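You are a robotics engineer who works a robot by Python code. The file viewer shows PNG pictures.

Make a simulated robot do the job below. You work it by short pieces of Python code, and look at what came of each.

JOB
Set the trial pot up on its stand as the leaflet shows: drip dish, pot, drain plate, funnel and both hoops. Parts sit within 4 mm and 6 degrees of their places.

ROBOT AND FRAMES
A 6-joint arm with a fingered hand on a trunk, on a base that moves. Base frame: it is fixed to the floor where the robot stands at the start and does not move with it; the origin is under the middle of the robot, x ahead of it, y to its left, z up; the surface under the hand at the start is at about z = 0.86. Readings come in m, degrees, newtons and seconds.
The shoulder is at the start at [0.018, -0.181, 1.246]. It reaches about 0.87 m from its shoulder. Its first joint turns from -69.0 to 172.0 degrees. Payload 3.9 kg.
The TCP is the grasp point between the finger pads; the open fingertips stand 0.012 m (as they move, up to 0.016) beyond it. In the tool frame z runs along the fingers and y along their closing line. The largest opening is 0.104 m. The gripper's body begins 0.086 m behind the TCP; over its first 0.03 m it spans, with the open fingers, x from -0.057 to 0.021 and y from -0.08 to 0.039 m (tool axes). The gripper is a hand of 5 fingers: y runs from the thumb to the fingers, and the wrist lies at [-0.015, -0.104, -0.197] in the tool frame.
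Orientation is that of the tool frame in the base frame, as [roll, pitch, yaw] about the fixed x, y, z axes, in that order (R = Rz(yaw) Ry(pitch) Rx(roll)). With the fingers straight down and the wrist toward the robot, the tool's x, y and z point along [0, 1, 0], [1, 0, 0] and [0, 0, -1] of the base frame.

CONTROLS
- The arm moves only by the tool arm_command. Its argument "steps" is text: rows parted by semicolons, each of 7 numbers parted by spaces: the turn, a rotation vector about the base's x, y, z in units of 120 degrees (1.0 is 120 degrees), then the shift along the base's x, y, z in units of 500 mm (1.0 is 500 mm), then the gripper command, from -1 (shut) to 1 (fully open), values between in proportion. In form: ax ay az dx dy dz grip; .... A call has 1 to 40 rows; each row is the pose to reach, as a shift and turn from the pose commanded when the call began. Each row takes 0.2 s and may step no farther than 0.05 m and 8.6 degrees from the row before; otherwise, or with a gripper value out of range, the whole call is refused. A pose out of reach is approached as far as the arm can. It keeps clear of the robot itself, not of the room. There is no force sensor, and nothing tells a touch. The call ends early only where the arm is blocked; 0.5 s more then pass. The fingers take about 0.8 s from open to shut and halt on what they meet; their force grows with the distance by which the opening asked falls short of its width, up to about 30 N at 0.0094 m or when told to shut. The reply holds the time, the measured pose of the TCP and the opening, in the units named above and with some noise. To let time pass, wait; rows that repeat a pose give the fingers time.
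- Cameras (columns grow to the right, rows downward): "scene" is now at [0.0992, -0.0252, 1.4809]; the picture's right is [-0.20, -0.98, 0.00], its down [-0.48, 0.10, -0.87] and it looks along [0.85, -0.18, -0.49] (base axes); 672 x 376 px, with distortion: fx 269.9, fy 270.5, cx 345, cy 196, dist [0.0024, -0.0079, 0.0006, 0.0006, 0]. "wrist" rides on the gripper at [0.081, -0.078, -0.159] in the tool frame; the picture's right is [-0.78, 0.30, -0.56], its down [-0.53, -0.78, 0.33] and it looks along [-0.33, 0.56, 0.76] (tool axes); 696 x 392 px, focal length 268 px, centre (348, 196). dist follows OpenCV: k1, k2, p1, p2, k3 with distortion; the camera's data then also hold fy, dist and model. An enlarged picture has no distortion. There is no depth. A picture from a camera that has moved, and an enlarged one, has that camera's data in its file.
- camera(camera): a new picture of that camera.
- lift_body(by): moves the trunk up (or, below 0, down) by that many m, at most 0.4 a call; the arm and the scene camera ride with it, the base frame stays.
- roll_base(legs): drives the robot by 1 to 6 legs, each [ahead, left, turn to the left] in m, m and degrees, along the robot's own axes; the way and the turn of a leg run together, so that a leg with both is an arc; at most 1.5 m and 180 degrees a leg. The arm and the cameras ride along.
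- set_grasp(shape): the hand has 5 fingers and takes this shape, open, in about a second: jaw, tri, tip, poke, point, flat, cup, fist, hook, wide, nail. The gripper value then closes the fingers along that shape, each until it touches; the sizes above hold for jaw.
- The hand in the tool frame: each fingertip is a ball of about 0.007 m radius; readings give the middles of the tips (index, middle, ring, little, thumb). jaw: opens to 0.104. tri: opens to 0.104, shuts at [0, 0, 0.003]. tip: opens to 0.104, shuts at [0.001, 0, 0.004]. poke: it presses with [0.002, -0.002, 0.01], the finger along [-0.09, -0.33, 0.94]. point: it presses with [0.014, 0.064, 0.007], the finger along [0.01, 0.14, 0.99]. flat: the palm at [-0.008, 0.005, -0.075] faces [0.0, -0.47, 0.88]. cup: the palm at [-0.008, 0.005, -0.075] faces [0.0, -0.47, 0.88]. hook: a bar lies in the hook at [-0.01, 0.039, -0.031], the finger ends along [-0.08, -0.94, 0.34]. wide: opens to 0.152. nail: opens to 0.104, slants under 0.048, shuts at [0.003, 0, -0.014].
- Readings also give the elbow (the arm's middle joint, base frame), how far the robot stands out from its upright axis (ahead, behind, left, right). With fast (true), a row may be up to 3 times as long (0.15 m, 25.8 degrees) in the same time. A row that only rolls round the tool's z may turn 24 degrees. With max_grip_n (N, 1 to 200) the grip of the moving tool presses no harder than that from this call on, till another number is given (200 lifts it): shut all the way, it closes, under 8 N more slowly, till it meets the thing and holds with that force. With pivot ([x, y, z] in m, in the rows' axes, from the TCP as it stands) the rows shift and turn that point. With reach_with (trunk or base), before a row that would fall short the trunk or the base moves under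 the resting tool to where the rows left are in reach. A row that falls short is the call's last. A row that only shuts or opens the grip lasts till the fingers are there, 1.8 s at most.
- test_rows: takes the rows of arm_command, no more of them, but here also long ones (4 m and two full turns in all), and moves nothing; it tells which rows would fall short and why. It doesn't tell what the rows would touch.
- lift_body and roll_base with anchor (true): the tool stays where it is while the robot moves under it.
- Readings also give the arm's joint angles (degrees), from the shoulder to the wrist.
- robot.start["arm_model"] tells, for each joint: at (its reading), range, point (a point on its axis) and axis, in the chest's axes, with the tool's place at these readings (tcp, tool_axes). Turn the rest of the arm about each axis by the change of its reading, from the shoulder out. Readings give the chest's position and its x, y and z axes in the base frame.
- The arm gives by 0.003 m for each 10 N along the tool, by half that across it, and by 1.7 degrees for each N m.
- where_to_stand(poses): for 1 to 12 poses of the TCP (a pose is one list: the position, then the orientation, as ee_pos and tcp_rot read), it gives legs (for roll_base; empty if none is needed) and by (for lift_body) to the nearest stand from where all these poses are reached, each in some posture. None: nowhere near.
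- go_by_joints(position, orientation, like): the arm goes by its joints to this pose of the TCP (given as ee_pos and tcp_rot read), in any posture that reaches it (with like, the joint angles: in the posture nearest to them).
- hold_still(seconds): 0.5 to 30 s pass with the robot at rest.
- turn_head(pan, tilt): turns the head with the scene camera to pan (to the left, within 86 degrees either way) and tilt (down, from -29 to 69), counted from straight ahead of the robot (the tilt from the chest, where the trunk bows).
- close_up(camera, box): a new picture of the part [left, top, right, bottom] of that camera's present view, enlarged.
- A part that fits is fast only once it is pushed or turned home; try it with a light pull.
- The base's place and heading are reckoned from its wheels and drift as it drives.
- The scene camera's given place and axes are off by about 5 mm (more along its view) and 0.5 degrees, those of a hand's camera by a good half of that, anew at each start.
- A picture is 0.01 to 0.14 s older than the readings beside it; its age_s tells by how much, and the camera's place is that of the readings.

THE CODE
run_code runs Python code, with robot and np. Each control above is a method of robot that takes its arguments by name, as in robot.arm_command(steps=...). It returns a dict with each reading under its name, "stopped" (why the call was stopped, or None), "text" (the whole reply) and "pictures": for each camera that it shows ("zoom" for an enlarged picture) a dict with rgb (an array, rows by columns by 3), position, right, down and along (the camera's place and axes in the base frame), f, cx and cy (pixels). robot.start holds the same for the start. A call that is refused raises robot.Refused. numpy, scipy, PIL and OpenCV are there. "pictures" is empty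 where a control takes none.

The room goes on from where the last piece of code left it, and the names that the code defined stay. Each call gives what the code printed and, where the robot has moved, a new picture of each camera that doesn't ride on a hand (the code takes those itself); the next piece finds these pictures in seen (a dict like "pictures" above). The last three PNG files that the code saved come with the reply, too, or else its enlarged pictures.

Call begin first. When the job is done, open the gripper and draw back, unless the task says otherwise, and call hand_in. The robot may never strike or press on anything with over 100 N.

Request:
begin()

```text
The code runs in /workdir/runs/start0.
time: 0.0
ee_pos: [0.4151, -0.4475, 1.2338]
tcp_rot: [180.0, 0.0, 90.0]
opening: 0.1036
shape: jaw
fingertips: [[0.0063, 0.0578, 0.0028], [-0.0112, 0.0588, 0.0041], [-0.0277, 0.0582, 0.0002], [-0.0428, 0.0572, -0.0184], [0.0001, -0.0589, 0.0017]]
joint angles: [44.3, 75.9, 0.0, 115.6, 79.4, -101.1, 25.2]
elbow: [0.0947, -0.4998, 1.2046]
trunk travel left (down, up): [-0.35, 0.107]
robot x, y, heading: [-0.001, 0.0047, 0.2]
stands out: [0.491, 0.303, 0.284, 0.58]
chest position: [-0.0213, -0.0062, 1.2455]
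chest axes: [[0.9995, 0.0001, -0.0322], [0.0, 1.0, 0.004], [0.0322, -0.004, 0.9995]]
head pan, tilt: [-11.7, 27.4]
at 0 s; pictures: scene
```

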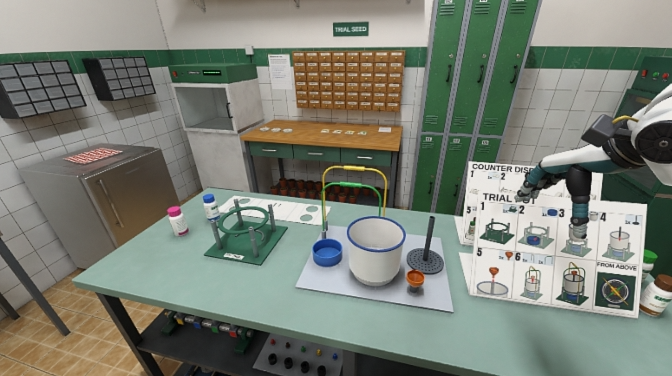

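```python
from PIL import Image
import json
print({k:v for k,v in robot.start.items() if k not in('pictures',)})
def save(p,name):
    Image.fromarray(np.asarray(p['rgb']).astype(np.uint8)).save(name)
r=robot.close_up(camera='scene',box=[460,180,650,320]); 
print(r['text']); print(r['pictures'].keys())
z=r['pictures']['zoom']; print({k:v for k,v in z.items() if k!='rgb'}, z['rgb'].shape)
save(z,'a.png')
r=robot.close_up(camera='scene',box=[290,155,460,315]); save(r['pictures']['zoom'],'b.png')
r=robot.close_up(camera='scene',box=[190,185,310,275]); save(r['pictures']['zoom'],'c.png')
```

```text
{'stopped': None, 'text': 'time: 0.0\nee_pos: [0.4151, -0.4475, 1.2338]\ntcp_rot: [180.0, 0.0, 90.0]\nopening: 0.1036\nshape: jaw\nfingertips: [[0.0063, 0.0578, 0.0028], [-0.0112, 0.0588, 0.0041], [-0.0277, 0.0582, 0.0002], [-0.0428, 0.0572, -0.0184], [0.0001, -0.0589, 0.0017]]\njoint angles: [44.3, 75.9, 0.0, 115.6, 79.4, -101.1, 25.2]\nelbow: [0.0947, -0.4998, 1.2046]\ntrunk travel left (down, up): [-0.35, 0.107]\nrobot x, y, heading: [-0.001, 0.0047, 0.2]\nstands out: [0.491, 0.303, 0.284, 0.58]\nchest position: [-0.0213, -0.0062, 1.2455]\nchest axes: [[0.9995, 0.0001, -0.0322], [0.0, 1.0, 0.004], [0.0322, -0.004, 0.9995]]\nhead pan, tilt: [-11.7, 27.4]', 'time': 0.0, 'ee_pos': [0.4151, -0.4475, 1.2338], 'tcp_rot': [180.0, 0.0, 90.0], 'opening': 0.1036, 'shape': 'jaw', 'fingertips': [[0.0063, 0.0578, 0.0028], [-0.0112, 0.0588, 0.0041], [-0.0277, 0.0582, 0.0002], [-0.0428, 0.0572, -0.0184], [0.0001, -0.0589, 0.0017]], 'joint angles': [44.3, 75.9, 0.0, 115.6, 79.4, -101.1, 25.2], 'elbow': [0.0947, -0.4998, 1.2046], 'trunk travel left (down, up)': [-0.35, 0.107], 'robot x, y, heading': [-0.001, 0.0047, 0.2], 'stands out': [0.491, 0.303, 0.284, 0.58], 'chest position': [-0.0213,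 -0.0062, 1.2455], 'chest axes': [[0.9995, 0.0001, -0.0322], [0.0, 1.0, 0.004], [0.0322, -0.004, 0.9995]], 'head pan, tilt': [-11.7, 27.4], 'arm_model': {'at': [44.3, 75.9, 0.0, 115.64, 79.42, -101.06, 25.17], 'range': [[-66.0, 170.0], [-23.0, 147.0], [0.0, 0.0], [2.0, 144.0], [-164.0, 164.0], [-115.0, 115.0], [-172.0, 172.0]], 'point': [[0.0394, -0.1066, 0.0015], [0.0394, -0.1763, 0.0018], [0.0563, -0.2726, -0.0152], [0.1171, -0.4974, -0.0338], [0.1863, -0.4825, 0.0389], [0.3244, -0.4513, 0.2008], [0.3589, -0.4516, 0.158]], 'axis': [[-0.0001, -1.0, 0.004], [-0.7154, -0.0027, -0.6988], [0.0, 0.0, 0.0], [-0.6777, -0.2408, 0.6948], [0.5713, 0.4224, 0.7037], [0.3307, -0.9032, 0.2737], [0.6276, -0.0061, -0.7785]], 'slides': [False, False, False, False, False, False, False], 'tcp': [0.4353, -0.4378, 0.007], 'tool_axes': [[0.0005, 1.0, -0.0075], [0.9995, -0.0002, 0.0327], [0.0327, -0.0075, -0.9994]]}}
2.67 times; it has an f, cx and cy of its own
dict_keys(['zoom'])
{'position': array([ 0.0992, -0.0252,  1.4809]), 'right': array([-0.2028, -0.9792,  0.0026]), 'down': array([-0.479 ,  0.0969, -0.8725]), 'along': array([ 0.8541, -0.1782, -0.4887]), 'f': 720.6, 'cx': -229.5, 'cy': 43.4, 'age_s': 0.036} (378, 672, 3)
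at 0 s; pictures: a.png, b.png, c.png
```

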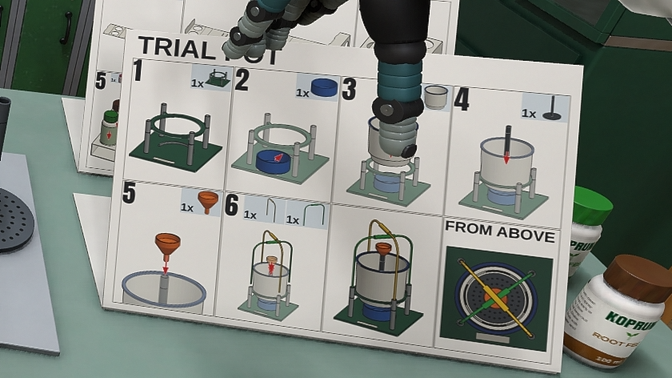

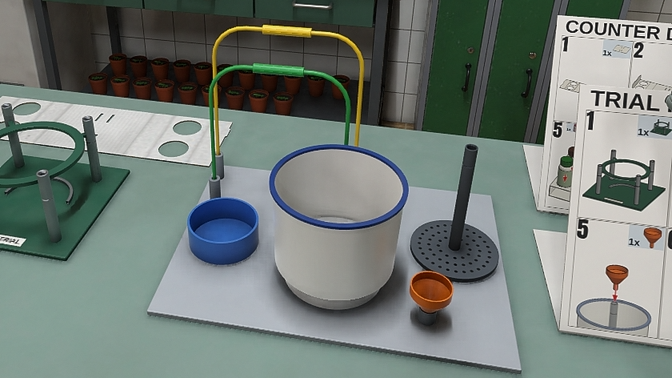

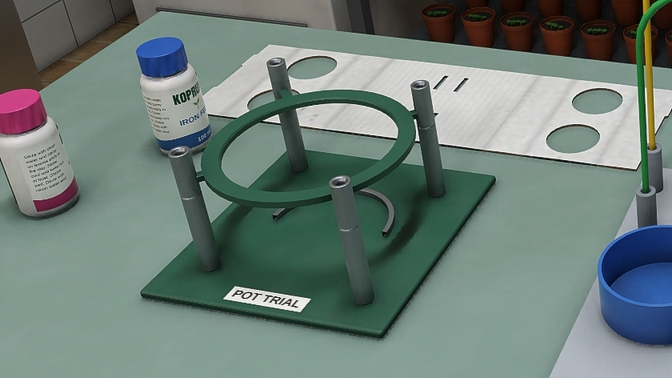

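```python
def zoom(box,name,cam='scene'):
    r=robot.close_up(camera=cam,box=box); z=r['pictures']['zoom']; save(z,name); return z
zoom([478,198,574,252],'a.png')
zoom([545,250,641,304],'b.png')
zoom([475,248,571,302],'c.png')
```

```text
at 0 s; pictures: a.png, b.png, c.png
```

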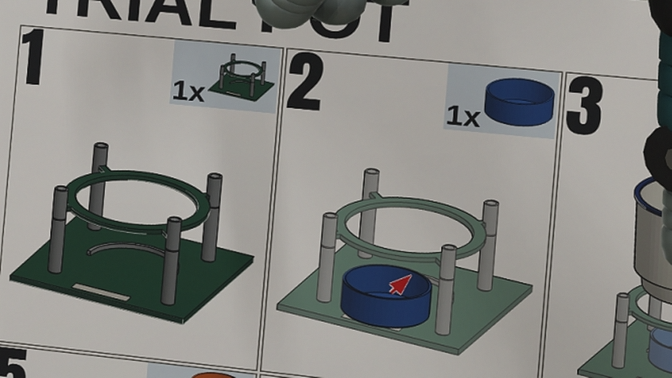

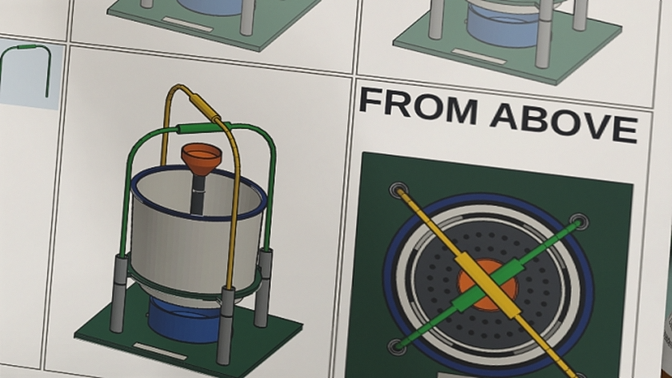

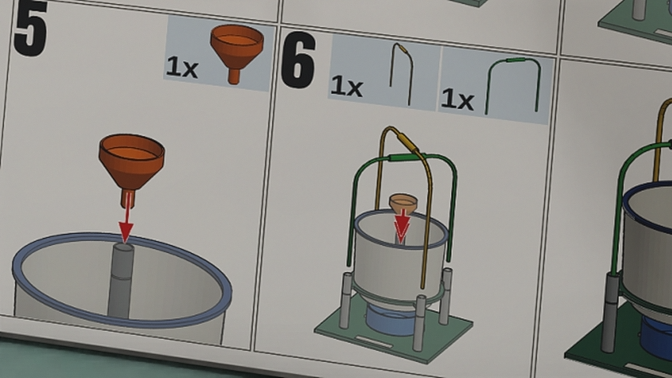

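```python
zoom([550,203,646,257],'a.png')
zoom([580,260,645,318],'b.png')
r=robot.camera(camera='wrist'); w=r['pictures']['wrist']; save(w,'c.png'); print({k:v for k,v in w.items() if k!='rgb'})
print({k:v for k,v in robot.start['pictures']['scene'].items() if k!='rgb'})
```

```text
{'position': array([ 0.3373, -0.3661,  1.3934]), 'right': array([ 0.2952, -0.7768,  0.5563]), 'down': array([-0.7763, -0.5344, -0.3342]), 'along': array([ 0.5569, -0.3332, -0.7609]), 'f': 267.8, 'cx': 348.0, 'cy': 196.0, 'age_s': 0.047}
{'position': array([ 0.0992, -0.0252,  1.4809]), 'right': array([-0.2028, -0.9792,  0.0026]), 'down': array([-0.479 ,  0.0969, -0.8725]), 'along': array([ 0.8541, -0.1782, -0.4887]), 'f': 269.9, 'cx': 345.0, 'cy': 196.0, 'fy': 270.5, 'dist': array([ 0.0024, -0.0079,  0.0006,  0.0006,  0.    ]), 'model': 'radial', 'age_s': 0.036}
at 0 s; pictures: a.png, b.png, c.png
```

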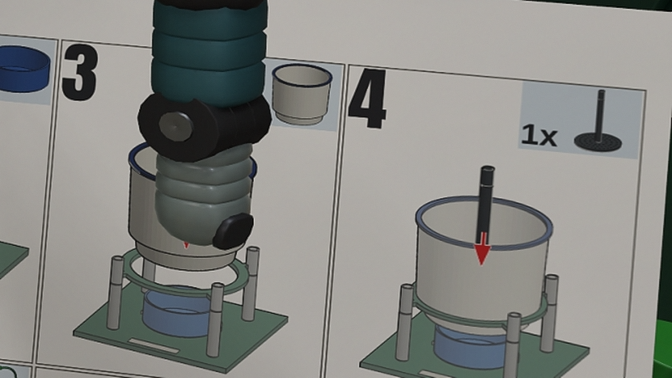

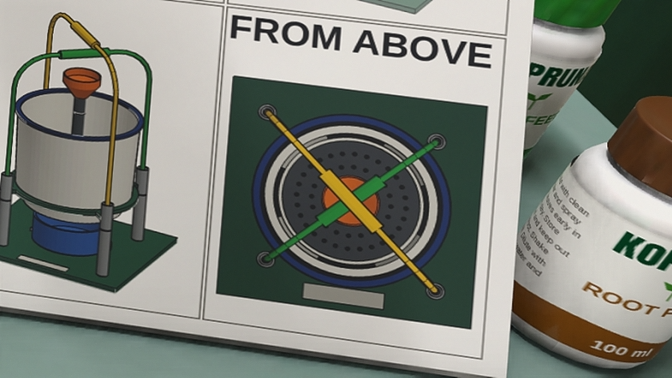

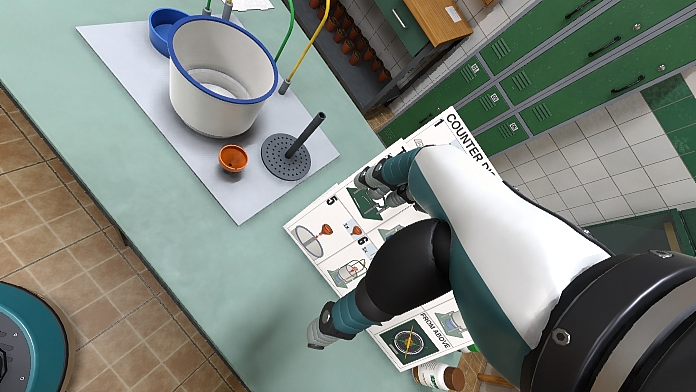

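```python
import cv2
from scipy.spatial.transform import Rotation as Rot
from scipy.optimize import least_squares
np.set_printoptions(precision=4,suppress=True,linewidth=160)
def camR(p): return np.array([p['right'],p['down'],p['along']],float).T
def ray(p,u,v):
    f=p['f']; fy=p.get('fy',f)
    if p.get('dist') is not None:
        K=np.array([[f,0,p['cx']],[0,fy,p['cy']],[0,0,1.]])
        x,y=cv2.undistortPoints(np.array([[[u,v]]],float),K,np.array(p['dist'],float))[0,0]
    else: x,y=(u-p['cx'])/f,(v-p['cy'])/fy
    d=camR(p)@np.array([x,y,1.]); return np.array(p['position'],float),d/np.linalg.norm(d)
def onz(p,u,v,z):
    o,d=ray(p,u,v); return o+d*(z-o[2])/d[2]
def proj(p,X):
    X=np.atleast_2d(X); c=(X-np.array(p['position']))@camR(p)
    x=c[:,0]/c[:,2]; y=c[:,1]/c[:,2]
    if p.get('dist') is not None:
        k1,k2,p1,p2,k3=p['dist']; r2=x*x+y*y; s=1+k1*r2+k2*r2*r2+k3*r2**3
        x,y=x*s+2*p1*x*y+p2*(r2+2*x*x), y*s+p1*(r2+2*y*y)+2*p2*x*y
    return np.c_[x*p['f']+p['cx'],y*p.get('fy',p['f'])+p['cy']]
def tri(obs):
    A=np.zeros((3,3));b=np.zeros(3);rs=[]
    for p,u,v in obs:
        o,d=ray(p,u,v);M=np.eye(3)-np.outer(d,d);A+=M;b+=M@o;rs.append((o,d))
    X=np.linalg.solve(A,b)
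    return X,[round(float(np.linalg.norm(np.cross(X-o,d))),4) for o,d in rs]
S0=robot.start['pictures']['scene']; W0=w
zb=zoom([290,155,460,315],'b.png'); zc=zoom([190,185,310,275],'c.png')
for n,(u,v) in dict(FL=(141,295),FR=(382,336),BR=(496,180),pFL=(210,268),pFR=(364,302),pBR=(437,195),pBL=(299,170)).items(): print(n,onz(zc,u,v,0.865))
for n,(u,v) in dict(matFL=(148,313),matFR=(521,372),matBR=(491,195),dish=(224,243),plate=(454,252),funnel=(429,318),pot=(335,275),gL=(216,197),yL=(220,178)).items(): print(n,onz(zb,u,v,0.865))
print(tri([(zb,521,372),(W0,239,224)]),tri([(zb,148,313),(W0,76,26)]),tri([(zb,471,147),(W0,322,115)]),tri([(zb,431,286),(W0,234,156)]))
for u,v in [(75,281),(208,188),(672,376),(400,356)]: print(onz(S0,u,v,0.86))
```

```text
FL [0.8724 0.2967 0.865 ]
FR [0.7866 0.106  0.865 ]
BR [0.9734 0.0164 0.865 ]
pFL [0.896  0.2493 0.865 ]
pFR [0.8285 0.1223 0.865 ]
pBR [0.9608 0.0689 0.865 ]
pBL [1.0258 0.1951 0.865 ]
matFL [0.6715 0.0015 0.865 ]
matFR [ 0.503  -0.4025  0.865 ]
matBR [ 0.8009 -0.5301  0.865 ]
dish [ 0.7766 -0.1085  0.865 ]
plate [ 0.6954 -0.4163  0.865 ]
funnel [ 0.5948 -0.3339  0.865 ]
pot [ 0.6867 -0.2427  0.865 ]
gL [ 0.8811 -0.1116  0.865 ]
yL [ 0.9283 -0.1246  0.865 ]
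(array([ 0.5188, -0.4081,  0.8521]), [0.0073, 0.0073]) (array([0.6825, 0.0041, 0.8656]), [0.0088, 0.0088]) (array([ 0.7082, -0.4151,  1.0376]), [0.0067, 0.0067]) (array([ 0.6058, -0.33  ,  0.9163]), [0.0065, 0.0065])
[0.8336 0.6552 0.86  ]
[1.3989 0.3981 0.86  ]
[ 0.2581 -0.7885  0.86  ]
[ 0.427  -0.2232  0.86  ]
at 0 s; pictures: b.png, c.png
```

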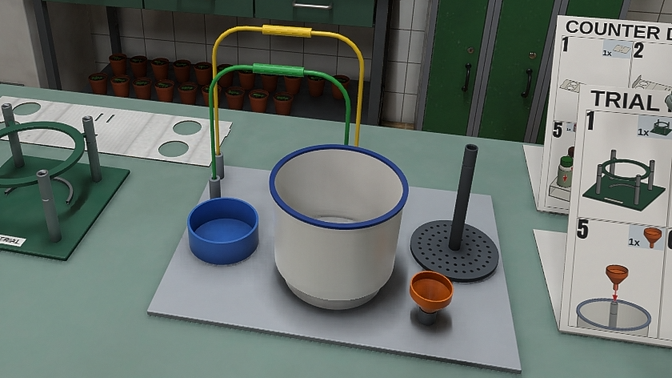

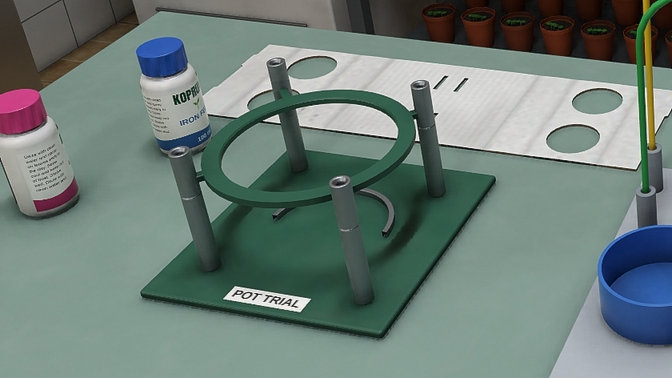

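```python
import time
r=robot.turn_head(pan=10,tilt=65); print(r['text'])
```

```text
time: 1.4
ee_pos: [0.4152, -0.4472, 1.2335]
tcp_rot: [180.0, -0.1, 90.0]
opening: 0.1036
shape: jaw
fingertips: [[0.0063, 0.0578, 0.0028], [-0.0112, 0.0588, 0.0041], [-0.0277, 0.0582, 0.0002], [-0.0428, 0.0572, -0.0184], [0.0001, -0.0589, 0.0017]]
joint angles: [44.2, 75.9, 0.0, 115.7, 79.5, -101.0, 25.2]
elbow: [0.0947, -0.4998, 1.2046]
trunk travel left (down, up): [-0.35, 0.107]
robot x, y, heading: [-0.001, 0.0047, 0.2]
stands out: [0.491, 0.303, 0.284, 0.58]
chest position: [-0.0213, -0.0062, 1.2455]
chest axes: [[0.9995, 0.0001, -0.0322], [0.0, 1.0, 0.004], [0.0322, -0.004, 0.9995]]
head pan, tilt: [9.9, 64.9]
at 1 s; pictures: scene
```

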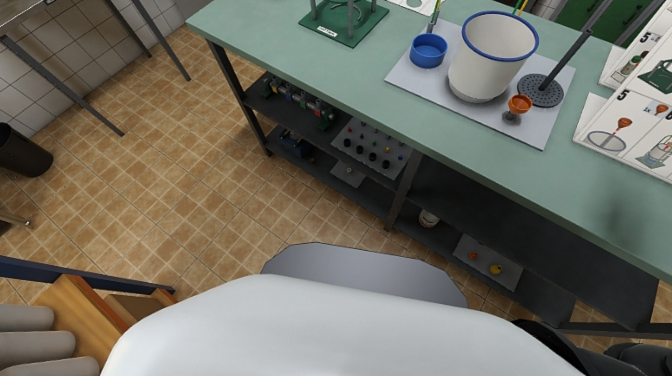

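```python
S1=seen['scene']
r=robot.turn_head(pan=70,tilt=55); S2=r['pictures']['scene']
for u,v in [(191,80),(125,136),(270,156),(388,231),(174,293)]: print(onz(S1,u,v,0))
for u,v in [(186,22),(672,256),(400,130)]: print(onz(S1,u,v,0.86))
```

```text
Traceback (most recent call last):
  File "code6", line 3, in <module>
    r=robot.turn_head(pan=70,tilt=55); S2=r['pictures']['scene']
                                          ~~~~~~~~~~~~~^^^^^^^^^
KeyError: 'scene'
at 3 s; pictures: scene
```

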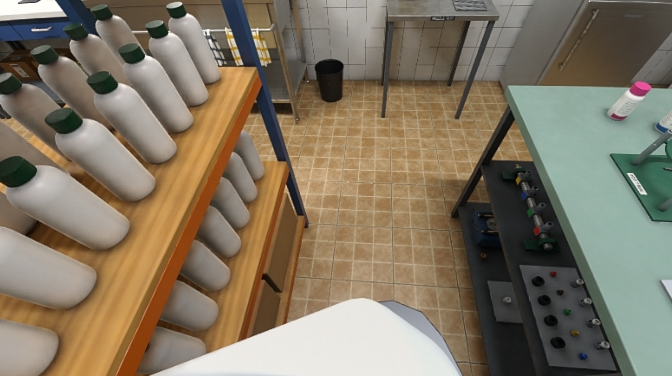

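```python
S2=seen['scene']
nn=np.array([np.cos(np.radians(-24.9)),np.sin(np.radians(-24.9)),0]); ll=np.array([-nn[1],nn[0],0])
def nl(X): return np.array([X@nn,X@ll,X[2]])
for u,v in [(270,156),(388,231),(174,293)]: print('S1',nl(onz(S1,u,v,0)))
for u,v in [(186,22),(672,256),(400,130)]: print('S1 edge',nl(onz(S1,u,v,0.86)))
for u,v in [(306,227),(454,217)]: print('S2',nl(onz(S2,u,v,0)))
for u,v in [(506,87),(618,376)]: print('S2 edge',nl(onz(S2,u,v,0.86)))
for z in (0.9,1.0,1.1,1.2): print(z,nl(onz(S2,258,68,z)),nl(onz(S2,112,376,z)))
for z in (0.1,0.2,0.3): print(z,nl(onz(S2,302,218,z)),nl(onz(S2,283,322,z)))
for z in (0.1,0.15,0.2,0.3): print('lowshelf',z,nl(onz(S2,458,205,z)),nl(onz(S2,489,376,z)))
print(robot.hold_still(seconds=0.5)['text'])
```

```text
S1 [0.515  0.9315 0.    ]
S1 [ 0.5201  0.0846 -0.    ]
S1 [-0.3658  0.8022  0.    ]
S1 edge [0.467  0.9489 0.86  ]
S1 edge [ 0.5341 -0.4652  0.86  ]
S1 edge [0.4877 0.1662 0.86  ]
S2 [-0.3435  0.8161  0.    ]
S2 [0.5464 0.9438 0.    ]
S2 edge [0.4763 0.9667 0.86  ]
S2 edge [0.4622 0.1154 0.86  ]
0.9 [-0.4155  0.9922  0.9   ] [-0.4172  0.0427  0.9   ]
1.0 [-0.3386  0.8222  1.    ] [-0.34    0.0479  1.    ]
1.1 [-0.2618  0.6522  1.1   ] [-0.2628  0.0531  1.1   ]
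1.2 [-0.1849  0.4822  1.2   ] [-0.1857  0.0583  1.2   ]
0.1 [-0.3523  0.8204  0.1   ] [-0.3448  0.271   0.1   ]
0.2 [-0.3259  0.7646  0.2   ] [-0.3191  0.2561  0.2   ]
0.3 [-0.2996  0.7087  0.3   ] [-0.2933  0.2411  0.3   ]
lowshelf 0.1 [0.5429 0.9658 0.1   ] [0.5437 0.1367 0.1   ]
lowshelf 0.15 [0.5227 0.9324 0.15  ] [0.5234 0.1343 0.15  ]
lowshelf 0.2 [0.5025 0.8991 0.2   ] [0.5032 0.1318 0.2   ]
lowshelf 0.3 [0.4622 0.8324 0.3   ] [0.4628 0.1269 0.3   ]
time: 3.6
ee_pos: [0.4151, -0.4471, 1.2335]
tcp_rot: [180.0, -0.1, 90.0]
opening: 0.1036
shape: jaw
fingertips: [[0.0063, 0.0578, 0.0028], [-0.0112, 0.0588, 0.0041], [-0.0277, 0.0582, 0.0002], [-0.0428, 0.0572, -0.0184], [0.0001, -0.0589, 0.0017]]
joint angles: [44.2, 75.9, 0.0, 115.7, 79.5, -101.0, 25.2]
elbow: [0.0947, -0.4998, 1.2046]
trunk travel left (down, up): [-0.35, 0.107]
robot x, y, heading: [-0.001, 0.0047, 0.2]
stands out: [0.491, 0.303, 0.284, 0.58]
chest position: [-0.0213, -0.0062, 1.2455]
chest axes: [[0.9995, 0.0001, -0.0321], [0.0, 1.0, 0.004], [0.0321, -0.004, 0.9995]]
head pan, tilt: [69.9, 55.0]
at 4 s; pictures: scene
```

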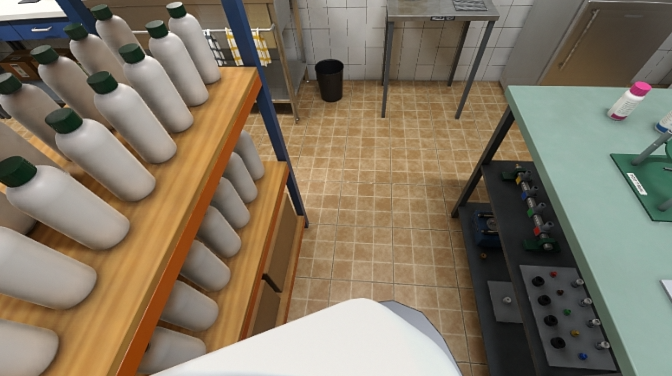

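```python
def rows_txt(rows): return '; '.join(' '.join('%.6f'%x for x in r) for r in rows)
r=robot.arm_command(steps='0 0 0 0 0 0.06 1; 0 0 0 0 0 0.12 1')
r=robot.turn_head(pan=0,tilt=42)
r=robot.roll_base(legs=[[0.295,0.300,0],[0,0,-25.1]]); print(r['text'])
```

```text
time: 10.5
ee_pos: [0.5008, -0.2805, 1.2629]
tcp_rot: [179.7, -0.1, 65.8]
opening: 0.1039
shape: jaw
fingertips: [[0.0063, 0.0578, 0.0028], [-0.0112, 0.0588, 0.0041], [-0.0277, 0.0582, 0.0002], [-0.0428, 0.0572, -0.0184], [0.0001, -0.0589, 0.0017]]
joint angles: [56.6, 64.5, 0.0, 112.3, 72.6, -115.6, 22.2]
elbow: [0.247, -0.1978, 1.1888]
trunk travel left (down, up): [-0.35, 0.107]
robot x, y, heading: [0.307, 0.2951, -24.0]
stands out: [0.491, 0.311, 0.284, 0.56]
chest position: [0.285, 0.3027, 1.2469]
chest axes: [[0.9116, -0.4099, -0.0328], [0.4102, 0.912, 0.0039], [0.0283, -0.017, 0.9995]]
head pan, tilt: [0.1, 42.0]
at 10 s; pictures: scene
```

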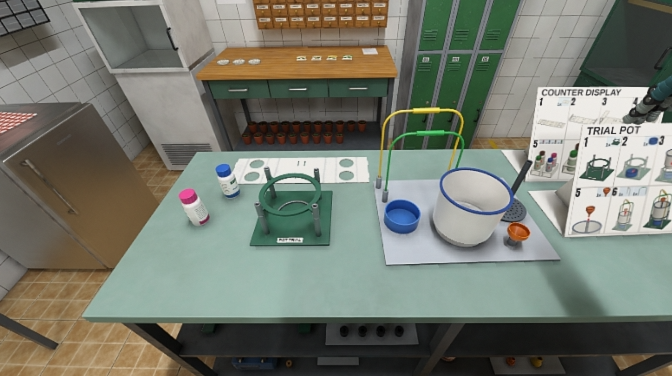

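```python
AM=robot.start['arm_model']
PSI=np.radians(-24.9); Wr=Rot.from_euler('z',PSI).as_matrix()   # work->base
ST={}
def upd(r):
    if 'ee_pos' in r: ST.update({k:v for k,v in r.items() if k!='pictures'})
    return r
upd(robot.hold_still(seconds=0.5))
def pose():
    return Wr.T@np.array(ST['ee_pos']), Wr.T@Rot.from_euler('xyz',ST['tcp_rot'],degrees=True).as_matrix()
R0=np.array([[0,1,0],[1,0,0],[0,0,-1.]]).T
def ori(yaw=0,pitch=0,roll=0,side=0):
    return Rot.from_euler('z',yaw,degrees=True).as_matrix()@Rot.from_euler('y',-pitch,degrees=True).as_matrix()@Rot.from_euler('x',side,degrees=True).as_matrix()@R0@Rot.from_euler('z',roll,degrees=True).as_matrix()
JI=[0,1,3,4,5,6]
def fk_chest(q,pts=False):
    R=np.eye(3);t=np.zeros(3);P=[]
    for i in range(7):
        p=np.array(AM['point'][i]);P.append(R@p+t)
        if i==2: continue
        a=np.array(AM['axis'][i]);a=a/np.linalg.norm(a)
        Ri=Rot.from_rotvec(a*np.radians(q[i]-AM['at'][i])).as_matrix()
        t=t+R@(p-Ri@p);R=R@Ri
    T=np.array(AM['tool_axes']).T
    return (R@np.array(AM['tcp'])+t,R@T,np.array(P))
def fk(q,dz=0,dxy=(0,0)):
    C=Wr.T@np.array(ST['chest axes']).T;c=Wr.T@np.array(ST['chest position'])+np.array([dxy[0],dxy[1],dz])
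    p,R,P=fk_chest(q);return C@p+c,C@R,P@C.T+c
lo=np.array([AM['range'][i][0] for i in JI]);hi=np.array([AM['range'][i][1] for i in JI])
def ik(p,R,q0=None,dz=0,dxy=(0,0)):
    q0=np.array(ST['joint angles'] if q0 is None else q0,float)
    def full(x): q=np.zeros(7);q[JI]=x;return q
    def f(x):
        pp,RR,_=fk(full(x),dz,dxy);return np.r_[pp-p,0.2*Rot.from_matrix(RR@R.T).as_rotvec()]
    s=least_squares(f,np.clip(q0[JI],lo+.01,hi-.01),bounds=(lo,hi),x_scale=50,max_nfev=60)
    return full(s.x),float(np.linalg.norm(s.fun))
print(pose(),fk(ST['joint angles']))
print(Wr.T@np.array(ST['elbow']))
def W(p):
    q=dict(p)
    for k in('position','right','down','along'): q[k]=Wr.T@np.array(p[k],float)
    return q
for name,p in dict(stand=(0.775,0.534,1.1),standhi=(0.775,0.534,1.3),plate=(0.806,-0.085,1.02),hoop=(0.87,0.17,1.13),pot=(0.65,0.068,0.99),dish=(0.705,0.228,0.89),fun=(0.68,-0.053,0.92)).items():
    for pitch in (0,20,45,70):
        q,e=ik(np.array(p),ori(0,pitch)); print(name,pitch,q.round(0),round(e,4))
```

```text
(array([ 0.5721, -0.0436,  1.263 ]), array([[-0.0122,  0.9999,  0.007 ],
       [ 0.9999,  0.0122,  0.0001],
       [ 0.    ,  0.007 , -1.    ]])) (array([ 0.5708, -0.0391,  1.2673]), array([[-0.011 ,  0.9999,  0.0083],
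       [ 1.    ,  0.0112, -0.003 ],
       [-0.0031,  0.0082, -1.    ]]), array([[ 0.1713,  0.2883,  1.2467],
       [ 0.1722,  0.2186,  1.2467],
       [ 0.2083,  0.1296,  1.2221],
       [ 0.3097, -0.0783,  1.1891],
       [ 0.3644, -0.0693,  1.2741],
       [ 0.4648, -0.0547,  1.4637],
       [ 0.4983, -0.0544,  1.4201]]))
[ 0.311  -0.0779  1.1869]
stand 0 [ 98. -23.   0.   2.   8. -71.  20.] 0.0975
stand 20 [ 63. -23.   0.  64.   2. -81.   7.] 0.1334
stand 45 [ 37. -23.   0.  91.  21. -51. -26.] 0.1513
stand 70 [  25.  -23.    0.   77.  152.  -18. -172.] 0.0791
standhi 0 [117. -23.   0.   2.  11. -82.  23.] 0.0755
standhi 20 [117. -23.   0.   2.   9. -73.  19.] 0.1075
standhi 45 [ 73. -23.   0.  78.   5. -79.   1.] 0.147
standhi 70 [  52.  -23.    0.   89.  164.   35. -172.] 0.1143
plate 0 [ 64.  29.   0.  48.  26. -77. -19.] 0.0
plate 20 [ 43.  36.   0.  73.  40. -61. -10.] 0.0
plate 45 [ 25.  41.   0.  82.  50. -26. -10.] 0.0
plate 70 [25. 32.  0. 59. -6. 26. 37.] 0.0
hoop 0 [ 75.   1.   0.  51.   0. -87.  -0.] 0.0
hoop 20 [ 59.   1.   0.  77.   1. -77.   0.] 0.0
hoop 45 [ 43.   1.   0.  91.   0. -50.   1.] 0.0
hoop 70 [ 33.   1.   0.  87.  -2. -11.   3.] 0.0
pot 0 [ 22.  30.   0. 117.  29. -97.  14.] 0.0
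pot 20 [  3.  40.   0. 126.  23. -66.  25.] 0.0
pot 45 [-13.  38.   0. 120. -11. -25.  48.] 0.0
pot 70 [ -15.   47.    0.   99. -121.  -28.  165.] 0.0
dish 0 [ 25.  -9.   0.  98.  -9. -84.  -1.] 0.0
dish 20 [ 12. -11.   0. 107.  -9. -60.  -3.] 0.0
dish 45 [  0. -11.   0. 105.  -5. -21.  -6.] 0.0
dish 70 [-1. -8.  0. 88. -6. 22. -3.] 0.0
fun 0 [ 21.  42.   0.  94.  41. -74.   3.] 0.0
fun 20 [  1.  51.   0. 102.  39. -41.  15.] 0.0
fun 45 [-7. 45.  0. 90. -5. -0. 50.] 0.0057
fun 70 [-5. 35.  0. 82. 28. 30.  8.] 0.0
at 11 s; pictures: scene
```

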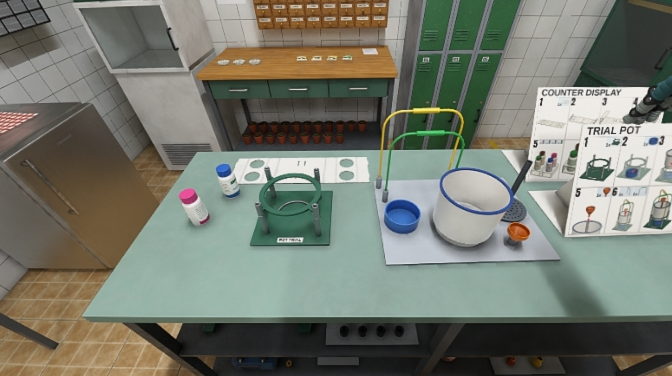

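```python
def margin(q): return float(np.min(np.minimum(q[JI]-lo,hi-q[JI])))
for dl in (0.15,0.22,0.30):
    print('dl',dl)
    for name,p,yaws in [('stand',(0.775,0.534,1.1),(-45,0,45)),('standhi',(0.775,0.534,1.27),(-45,0,45)),('dishin',(0.70,0.534,0.89),(0,)),('plate',(0.806,-0.085,1.02),(-35,)),('hoop',(0.87,0.17,1.13),(0,)),('pot',(0.66,0.11,0.99),(-35,)),('fun',(0.68,-0.053,0.92),(-40,))]:
        for yaw in yaws:
            s=''
            for pitch in (0,20,45,70):
                q,e=ik(np.array(p),ori(yaw,pitch),q0=[40,20,0,90,0,-60,0],dxy=(0.02,dl)); s+=' | p%d e%.3f m%.0f'%(pitch,e,margin(q))
            print('  ',name,yaw,s)
```

```text
dl 0.15
   stand -45  | p0 e0.063 m0 | p20 e0.110 m0 | p45 e0.131 m0 | p70 e0.078 m0
   stand 0  | p0 e0.033 m0 | p20 e0.058 m0 | p45 e0.073 m0 | p70 e0.028 m0
   stand 45  | p0 e0.000 m4 | p20 e0.000 m8 | p45 e0.000 m14 | p70 e0.000 m21
   standhi -45  | p0 e0.043 m0 | p20 e0.091 m0 | p45 e0.148 m0 | p70 e0.111 m0
   standhi 0  | p0 e0.015 m0 | p20 e0.045 m0 | p45 e0.072 m0 | p70 e0.078 m0
   standhi 45  | p0 e0.007 m0 | p20 e0.000 m7 | p45 e0.000 m14 | p70 e0.000 m16
   dishin 0  | p0 e0.053 m0 | p20 e0.067 m0 | p45 e0.058 m0 | p70 e0.010 m0
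   plate -35  | p0 e0.015 m10 | p20 e0.000 m50 | p45 e0.000 m57 | p70 e0.000 m2
   hoop 0  | p0 e0.000 m30 | p20 e0.000 m39 | p45 e0.000 m49 | p70 e0.000 m48
   pot -35  | p0 e0.000 m18 | p20 e0.000 m26 | p45 e0.000 m31 | p70 e0.000 m48
   fun -40  | p0 e0.000 m44 | p20 e0.000 m57 | p45 e0.000 m64 | p70 e0.000 m17
dl 0.22
   stand -45  | p0 e0.022 m0 | p20 e0.067 m0 | p45 e0.091 m0 | p70 e0.039 m0
   stand 0  | p0 e0.000 m2 | p20 e0.016 m0 | p45 e0.031 m0 | p70 e0.022 m0
   stand 45  | p0 e0.000 m3 | p20 e0.000 m18 | p45 e0.000 m30 | p70 e0.000 m36
   standhi -45  | p0 e0.007 m0 | p20 e0.050 m0 | p45 e0.102 m0 | p70 e0.073 m0
   standhi 0  | p0 e0.004 m0 | p20 e0.004 m0 | p45 e0.029 m0 | p70 e0.036 m0
   standhi 45  | p0 e0.023 m0 | p20 e0.000 m5 | p45 e0.000 m29 | p70 e0.000 m29
   dishin 0  | p0 e0.011 m0 | p20 e0.024 m0 | p45 e0.021 m0 | p70 e0.021 m14
   plate -35  | p0 e0.048 m11 | p20 e0.006 m12 | p45 e0.000 m36 | p70 e0.000 m16
   hoop 0  | p0 e0.002 m12 | p20 e0.000 m43 | p45 e0.000 m58 | p70 e0.000 m59
   pot -35  | p0 e0.000 m28 | p20 e0.000 m32 | p45 e0.000 m38 | p70 e0.000 m42
   fun -40  | p0 e0.000 m51 | p20 e0.000 m71 | p45 e0.000 m53 | p70 e0.001 m0
dl 0.3
   stand -45  | p0 e0.000 m5 | p20 e0.012 m0 | p45 e0.036 m0 | p70 e0.000 m2
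   stand 0  | p0 e0.000 m8 | p20 e0.000 m11 | p45 e0.000 m8 | p70 e0.000 m9
   stand 45  | p0 e0.000 m2 | p20 e0.000 m21 | p45 e0.000 m36 | p70 e0.000 m42
   standhi -45  | p0 e0.008 m0 | p20 e0.000 m0 | p45 e0.043 m0 | p70 e0.026 m0
   standhi 0  | p0 e0.016 m0 | p20 e0.000 m8 | p45 e0.000 m8 | p70 e0.000 m7
   standhi 45  | p0 e0.031 m0 | p20 e0.000 m7 | p45 e0.000 m37 | p70 e0.000 m33
   dishin 0  | p0 e0.000 m12 | p20 e0.000 m9 | p45 e0.000 m10 | p70 e0.020 m23
   plate -35  | p0 e0.091 m12 | p20 e0.054 m13 | p45 e0.026 m15 | p70 e0.047 m18
   hoop 0  | p0 e0.029 m12 | p20 e0.000 m40 | p45 e0.000 m64 | p70 e0.000 m36
   pot -35  | p0 e0.000 m38 | p20 e0.000 m44 | p45 e0.000 m46 | p70 e0.000 m25
   fun -40  | p0 e0.017 m14 | p20 e0.000 m46 | p45 e0.007 m0 | p70 e0.034 m0
at 11 s; pictures: none, as the robot has not moved
```

```python
GR=[1.0]
def mkrows(wps,step=0.03,ang=6.0,start=None):
    p0,Rr0=pose() if start is None else start
    rows=[];pc,Rc=p0,Rr0;g=GR[0]
    for wp in wps:
        p,R=wp[0],wp[1]; p=pc if p is None else np.array(p,float); R=Rc if R is None else R
        g1=wp[2] if len(wp)>2 and wp[2] is not None else g
        st=wp[3] if len(wp)>3 else step
        rv=Rot.from_matrix(R@Rc.T).as_rotvec()
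        n=max(1,int(np.ceil(max(np.linalg.norm(p-pc)/st,np.degrees(np.linalg.norm(rv))/ang)-1e-9)))
        for k in range(1,n+1):
            s=k/n;pk=pc+(p-pc)*s;Rk=Rot.from_rotvec(rv*s).as_matrix()@Rc
            rows.append(np.r_[Wr@Rot.from_matrix(Rk@Rr0.T).as_rotvec()/np.radians(120),Wr@(pk-p0)/0.5,g+(g1-g)*s])
        pc,Rc,g=p,R,g1
    return rows,g,(pc,Rc)
def eul(R): # yaw,pitch of tool z and residual
    return Rot.from_matrix(R@R0.T).as_euler('ZYX',degrees=True)*np.array([1,-1,1])
def rep():
    p,R=pose();print('t',ST['time'],'p',p.round(4),'ypr',eul(R).round(1),'open',ST['opening'],'q',ST['joint angles'],'stop',ST.get('stopped'))
def go(wps,step=0.03,ang=6.0,quiet=False,**kw):
    rows,g,(pe,Re)=mkrows(wps,step,ang)
    assert len(rows)<=40,len(rows)
    r=upd(robot.arm_command(steps=rows_txt(rows),**kw));GR[0]=g
    p,R=pose();e=np.linalg.norm(p-pe);ea=np.degrees(Rot.from_matrix(R@Re.T).magnitude())
    if not quiet or r['stopped'] or e>0.003: rep();print('   err mm %.1f deg %.1f'%(e*1e3,ea))
    return r
def test(wps,step=0.03,ang=6.0):
    rows,g,_=mkrows(wps,step,ang);print(robot.test_rows(steps=rows_txt(rows))['text'])
def snap(cam,name=None):
    p=W(robot.camera(camera=cam)['pictures'][cam])
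    if name: save(p,name)
    return p
def zoom(box,name=None,cam='scene'):
    z=W(robot.close_up(camera=cam,box=[int(round(b)) for b in box])['pictures']['zoom'])
    if name: save(z,name)
    return z
test([((0.60,0.05,1.20),ori(10,25))])
r=go([((0.60,0.05,1.20),ori(10,25))]); print(r['pictures'].keys())
w=snap('wrist','a.png')
t=time.time();z=zoom([0,0,232,131],'b.png','wrist');print(time.time()-t,{k:v for k,v in z.items() if k!='rgb'},z['rgb'].shape)
```

```text
would fall short: row 2, 3, 4, 5 (row 2: the arm can't take that pose from this posture; short by 0.022 m and 5.0 degrees; the last pose is in reach with the trunk moved by -0.15 m; with reach_with the robot looks for a place from which the rows are in reach)
fingertips at the last pose, as now bent (base frame): [[0.619, -0.214, 1.224], [0.616, -0.231, 1.224], [0.61, -0.247, 1.227], [0.597, -0.259, 1.244], [0.515, -0.193, 1.176]]
t 12.2 p [ 0.5758 -0.0251  1.2504] ypr [2.4 5.3 0.4] open 0.1039 q [37.4, 88.2, 0.0, 119.2, 86.2, -84.3, 28.1] stop None
   err mm 93.6 deg 21.1
dict_keys([])
0.6041796207427979 {'position': array([0.4805, 0.0508, 1.4028]), 'right': array([ 0.2747, -0.7711,  0.5745]), 'down': array([-0.7203, -0.5608, -0.4082]), 'along': array([ 0.6369, -0.3017, -0.7094]), 'f': 801.3, 'cx': 1041.3, 'cy': 586.5, 'age_s': 0.04} (392, 696, 3)
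at 12 s; pictures: scene, a.png, b.png
```

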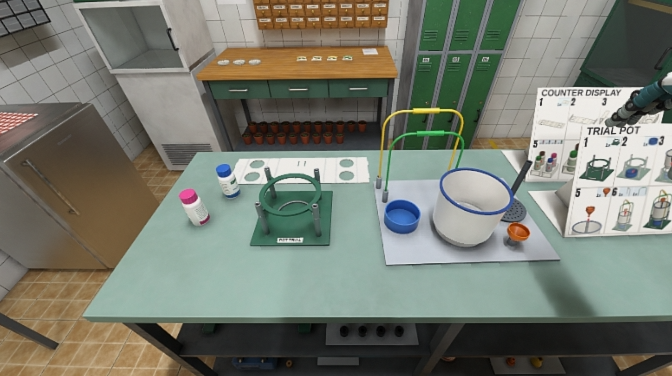

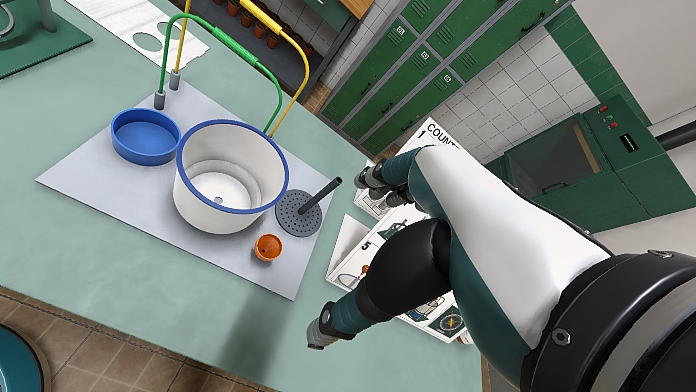

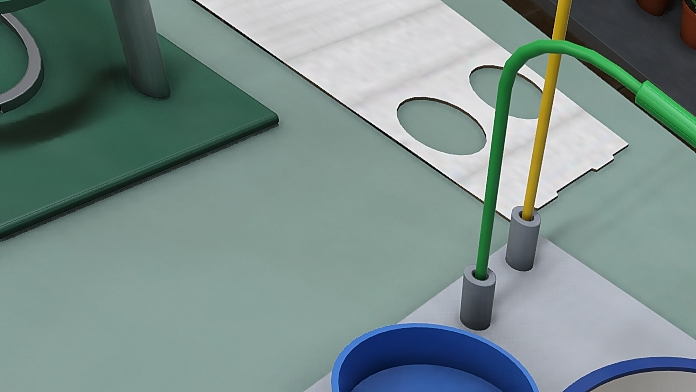

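```python
def chk(wps,step=0.03,ang=6.0,verbose=False,dz=0,dxy=(0,0),q0=None,start=None):
    rows,g,_=mkrows(wps,step,ang,start);p0,Rr0=pose() if start is None else start;q=np.array(ST['joint angles'] if q0 is None else q0,float);ok=True;mm=99;mj=0
    for i,r in enumerate(rows):
        p=p0+Wr.T@r[3:6]*0.5;R=Rot.from_rotvec(Wr.T@r[:3]*np.radians(120)).as_matrix()@Rr0
        qn,e=ik(p,R,q,dz,dxy);dj=np.abs(qn-q).max();q=qn;mm=min(mm,margin(q));mj=max(mj,dj)
        if verbose or e>0.002: print(i,q.round(0),'e%.4f'%e)
        if e>0.002: ok=False
    print('chk',ok,'rows',len(rows),'minmargin %.0f maxstep %.0f'%(mm,mj),'q',q.round(0));return ok
def tst(wps,step=0.03,ang=6.0):
    rows,g,_=mkrows(wps,step,ang);r=robot.test_rows(steps=rows_txt(rows));return r
def sgo(wps,step=0.03,ang=6.0,**kw):
    t=tst(wps,step,ang)['text']
    if 'would fall short: row' in t: print('NOT MOVED:',t);chk(wps,step,ang);raise RuntimeError('unreachable')
    return go(wps,step,ang,**kw)
for wps in ([((0.68,0.0,1.25),ori(5,10)),((0.68,0.2,1.24),ori(15,15))],[((0.70,0.0,1.25),ori(0,20))],[((0.64,0.1,1.24),ori(10,5))]):
    chk(wps);print(tst(wps)['text'])
```

```text
6 [  59.   30.    0.  113.   42. -115.   11.] e0.0046
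7 [  58.   27.    0.  116.   40. -115.   11.] e0.0094
8 [  57.   23.    0.  118.   38. -115.   11.] e0.0146
9 [  56.   18.    0.  120.   35. -115.   10.] e0.0197
10 [  56.   12.    0.  121.   30. -115.    7.] e0.0245
chk False rows 11 minmargin 0 maxstep 22 q [  56.   12.    0.  121.   30. -115.    7.]
would fall short: row 8, 9, 10, 11 (row 8: joint 2 at its end (1 is at the shoulder); short by 0.02 m and 1.0 degrees; the last pose is in reach with the trunk moved by 0.05 m; with reach_with the robot looks for a place from which the rows are in reach)
fingertips at the last pose, as now bent (base frame): [[0.759, -0.108, 1.255], [0.757, -0.125, 1.254], [0.753, -0.142, 1.258], [0.744, -0.155, 1.276], [0.646, -0.095, 1.226]]
chk True rows 5 minmargin 13 maxstep 16 q [ 54.  43.   0. 109.  43. -99.  13.]
every row is in reach
fingertips at the last pose, as now bent (base frame): [[0.688, -0.312, 1.27], [0.682, -0.328, 1.269], [0.674, -0.343, 1.273], [0.66, -0.353, 1.29], [0.586, -0.271, 1.231]]
2 [  54.   50.    0.  121.   63. -115.   24.] e0.0064
3 [  54.   45.    0.  121.   61. -115.   23.] e0.0148
4 [  54.   40.    0.  121.   57. -115.   21.] e0.0231
chk False rows 5 minmargin 0 maxstep 20 q [  54.   40.    0.  121.   57. -115.   21.]
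would fall short: row 5 (row 5: joint 2 at its end (1 is at the shoulder); short by 0.021 m and 1.0 degrees; the last pose is in reach with the trunk moved by -0.05 m; with reach_with the robot looks for a place from which the rows are in reach)
fingertips at the last pose, as now bent (base frame): [[0.681, -0.187, 1.245], [0.678, -0.204, 1.244], [0.673, -0.22, 1.248], [0.665, -0.234, 1.267], [0.567, -0.163, 1.236]]
at 12 s; pictures: scene
```

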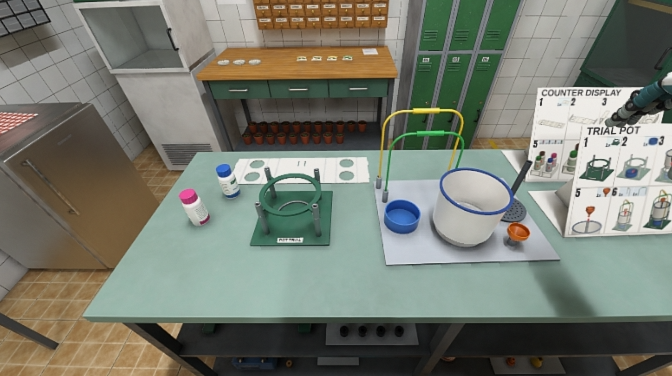

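```python
VIEWS=[]
def meanpose(n=1):
    return pose()
def mosaic(cam,boxes,tag):
    tiles=[zoom(b,None,cam) for b in boxes]
    full=snap(cam)
    v=dict(cam=cam,tag=tag,tiles=tiles,full=full,base=list(ST['robot x, y, heading']),tcp=pose());VIEWS.append(v);return v
WB=[[x,y,x+232,y+131] for y in (0,130,261) for x in (0,232)]+[[464,0,696,131]]
SB=[[x,y,x+168,y+94] for y in (95,187) for x in (168,336,504)]
v=mosaic('scene',SB,'A0');v=mosaic('wrist',WB,'A0')
print([t['position'] for t in v['tiles']],[t['along'] for t in v['tiles']])
sA=VIEWS[0]['full'];wA=VIEWS[1]['full']
print('ytop',tri([(sA,425,110),(wA,260,14)]),'gtop',tri([(sA,431,133),(wA,235,47)]))
r=upd(robot.lift_body(by=0.08));rep();print(ST['chest position'],ST['trunk travel left (down, up)'])
```

```text
[array([0.4805, 0.0508, 1.4028]), array([0.4805, 0.0508, 1.4028]), array([0.4805, 0.0508, 1.4028]), array([0.4805, 0.0508, 1.4028]), array([0.4805, 0.0508, 1.4028]), array([0.4805, 0.0508, 1.4028]), array([0.4805, 0.0508, 1.4028])] [array([ 0.6369, -0.3017, -0.7094]), array([ 0.6369, -0.3017, -0.7094]), array([ 0.6369, -0.3017, -0.7094]), array([ 0.6369, -0.3017, -0.7094]), array([ 0.6369, -0.3017, -0.7094]), array([ 0.6369, -0.3017, -0.7094]), array([ 0.6369, -0.3017, -0.7094])]
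ytop (array([0.9257, 0.1939, 1.1295]), [0.0057, 0.0057]) gtop (array([0.8558, 0.1874, 1.1013]), [0.0052, 0.0052])
t 13.7 p [ 0.5754 -0.0257  1.3295] ypr [2.6 5.3 0.4] open 0.1039 q [42.6, 76.5, 0.0, 118.1, 79.2, -95.9, 26.4] stop None
[0.2772, 0.3059, 1.3273] [-0.43, 0.027]
at 14 s; pictures: scene, 045_zoom.png, 046_zoom.png, 047_zoom.png
```

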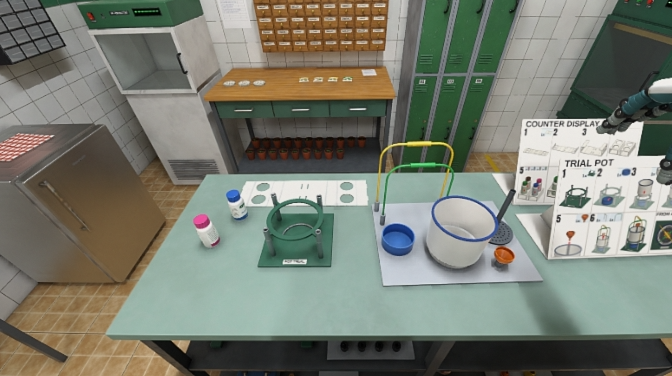

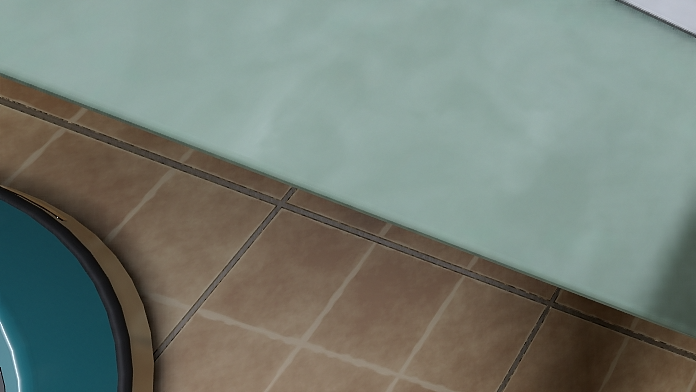

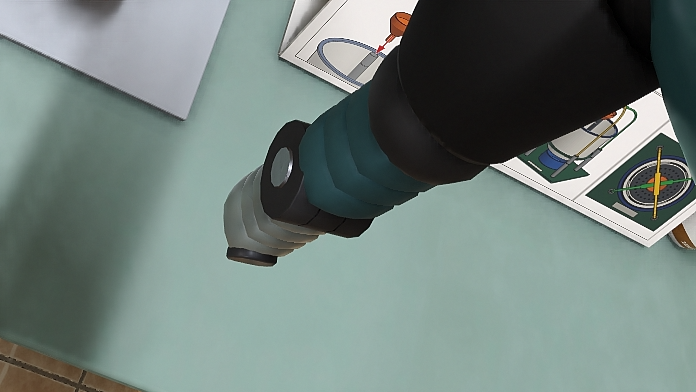

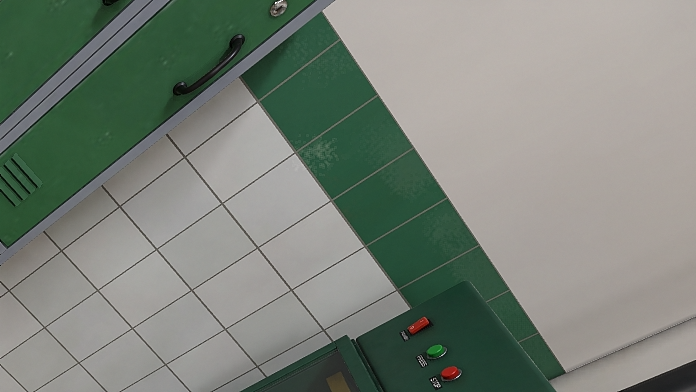

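```python
def blank(): Image.new('RGB',(8,8)).save('a.png')
ims=[]
for i,(p,R) in enumerate([((0.72,-0.02,1.28),ori(-10,12)),((0.76,0.12,1.24),ori(0,0)),((0.72,0.22,1.24),ori(30,12)),((0.72,0.36,1.2),ori(45,5))]):
    sgo([(p,R)]);upd(robot.hold_still(seconds=0.5));v=mosaic('wrist',WB,'A%d'%(i+1));ims.append(v['full']['rgb'])
Image.fromarray(np.vstack([np.hstack(ims[:2]),np.hstack(ims[2:])])).save('a.png')
```

```text
t 16.1 p [ 0.7211 -0.0197  1.2827] ypr [-10.1  12.1   0.1] open 0.1039 q [55.4, 31.8, 0.0, 98.2, 24.1, -104.0, 9.4] stop None
   err mm 2.9 deg 0.2
t 18.4 p [0.7606 0.1237 1.2374] ypr [ 0.1 -0.1 -0.4] open 0.1039 q [61.6, 7.5, 0.0, 86.4, 6.5, -110.8, -0.6] stop None
   err mm 4.5 deg 0.4
t 20.6 p [0.7195 0.2196 1.2416] ypr [29.8 12.   0.3] open 0.1039 q [52.1, 6.6, 0.0, 107.8, 30.7, -111.9, -8.4] stop None
   err mm 1.7 deg 0.3
t 22.6 p [0.7206 0.3568 1.1999] ypr [45.2  5.2  0.1] open 0.1039 q [53.1, -15.8, 0.0, 96.4, 14.4, -113.8, -24.7] stop None
   err mm 3.3 deg 0.3
at 23 s; pictures: scene, a.png
```

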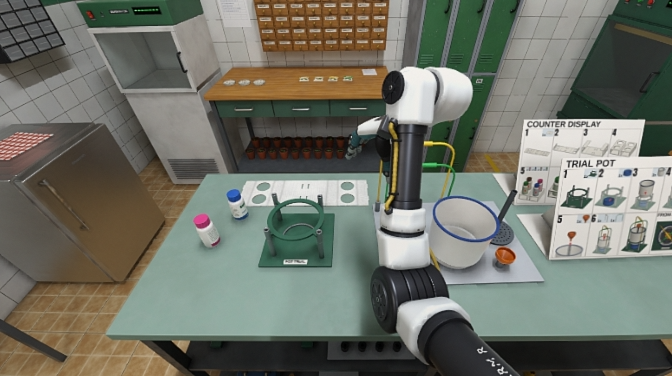

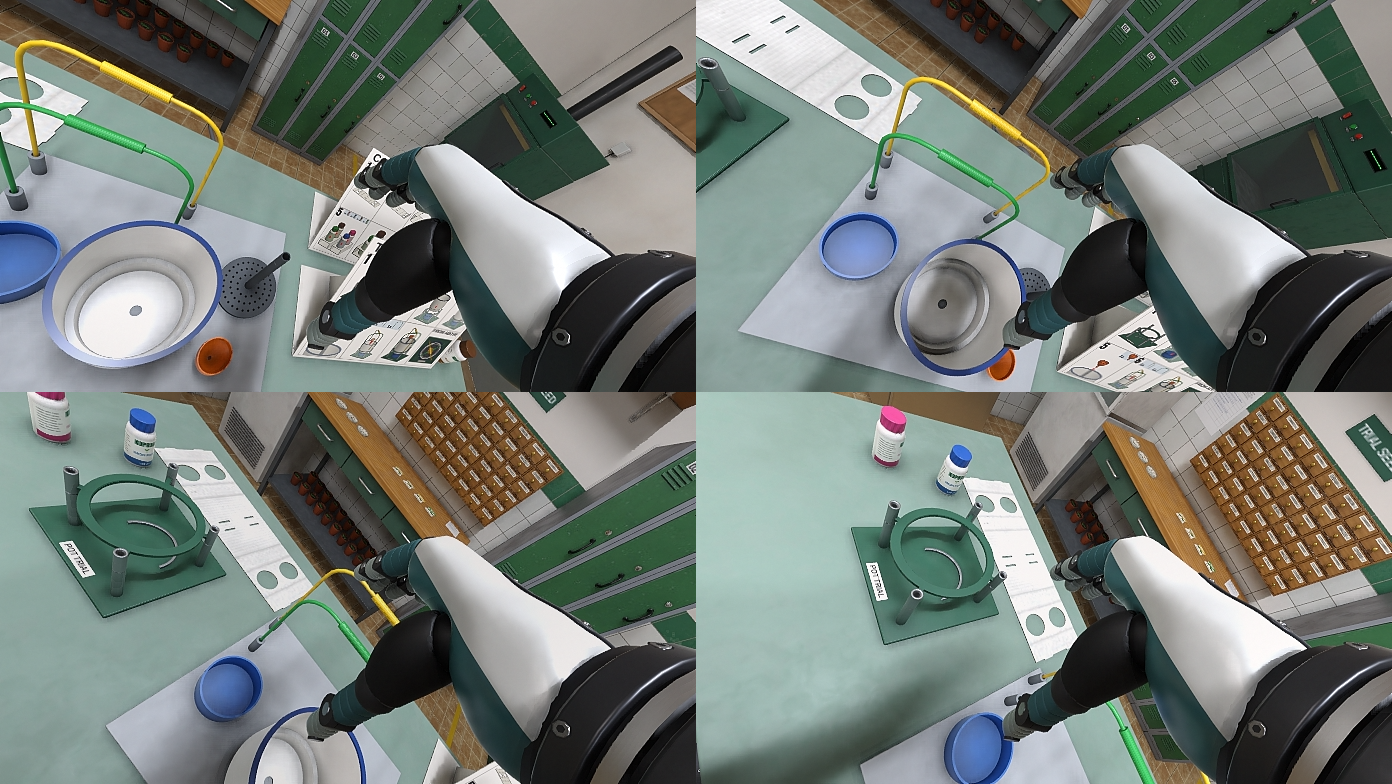

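```python
rep();ims=[]
for i,(p,R) in enumerate([((0.68,0.42,1.08),ori(50,0)),((0.64,0.36,1.02),ori(40,20)),((0.60,0.28,1.04),ori(5,10)),((0.62,0.18,1.12),ori(-15,5))]):
    sgo([(p,R)]);upd(robot.hold_still(seconds=0.7));rep();v=mosaic('wrist',WB,'A%d'%(i+5));ims.append(v['full']['rgb'])
Image.fromarray(np.vstack([np.hstack(ims[:2]),np.hstack(ims[2:])])).save('a.png')
```

```text
t 23.1 p [0.7197 0.3557 1.1998] ypr [45.3  5.2  0.2] open 0.1039 q [53.1, -15.9, 0.0, 96.4, 14.3, -113.7, -24.7] stop None
NOT MOVED: would fall short: row 2, 3, 4, 5 (row 2: the arm would meet the robot's body; short by 0.029 m and 1.0 degrees; another posture of the arm reaches the last pose; with reach_with the robot looks for a place from which the rows are in reach)
fingertips at the last pose, as now bent (base frame): [[0.845, 0.126, 1.078], [0.853, 0.111, 1.077], [0.86, 0.096, 1.081], [0.864, 0.081, 1.101], [0.741, 0.071, 1.08]]
3 [  41.  -23.    0.   96.    8. -109.  -33.] e0.0103
4 [  39.  -23.    0.   95.    9. -107.  -35.] e0.0194
chk False rows 5 minmargin 0 maxstep 3 q [  39.  -23.    0.   95.    9. -107.  -35.]
Traceback (most recent call last):
  File "code15", line 4, in <module>
    sgo([(p,R)]);upd(robot.hold_still(seconds=0.7));rep();v=mosaic('wrist',WB,'A%d'%(i+5));ims.append(v['full']['rgb'])
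    ~~~^^^^^^^^^
  File "code12", line 14, in sgo
    if 'would fall short: row' in t: print('NOT MOVED:',t);chk(wps,step,ang);raise RuntimeError('unreachable')
                                                                             ^^^^^^^^^^^^^^^^^^^^^^^^^^^^^^^^^
RuntimeError: unreachable
at 23 s; pictures: scene
```

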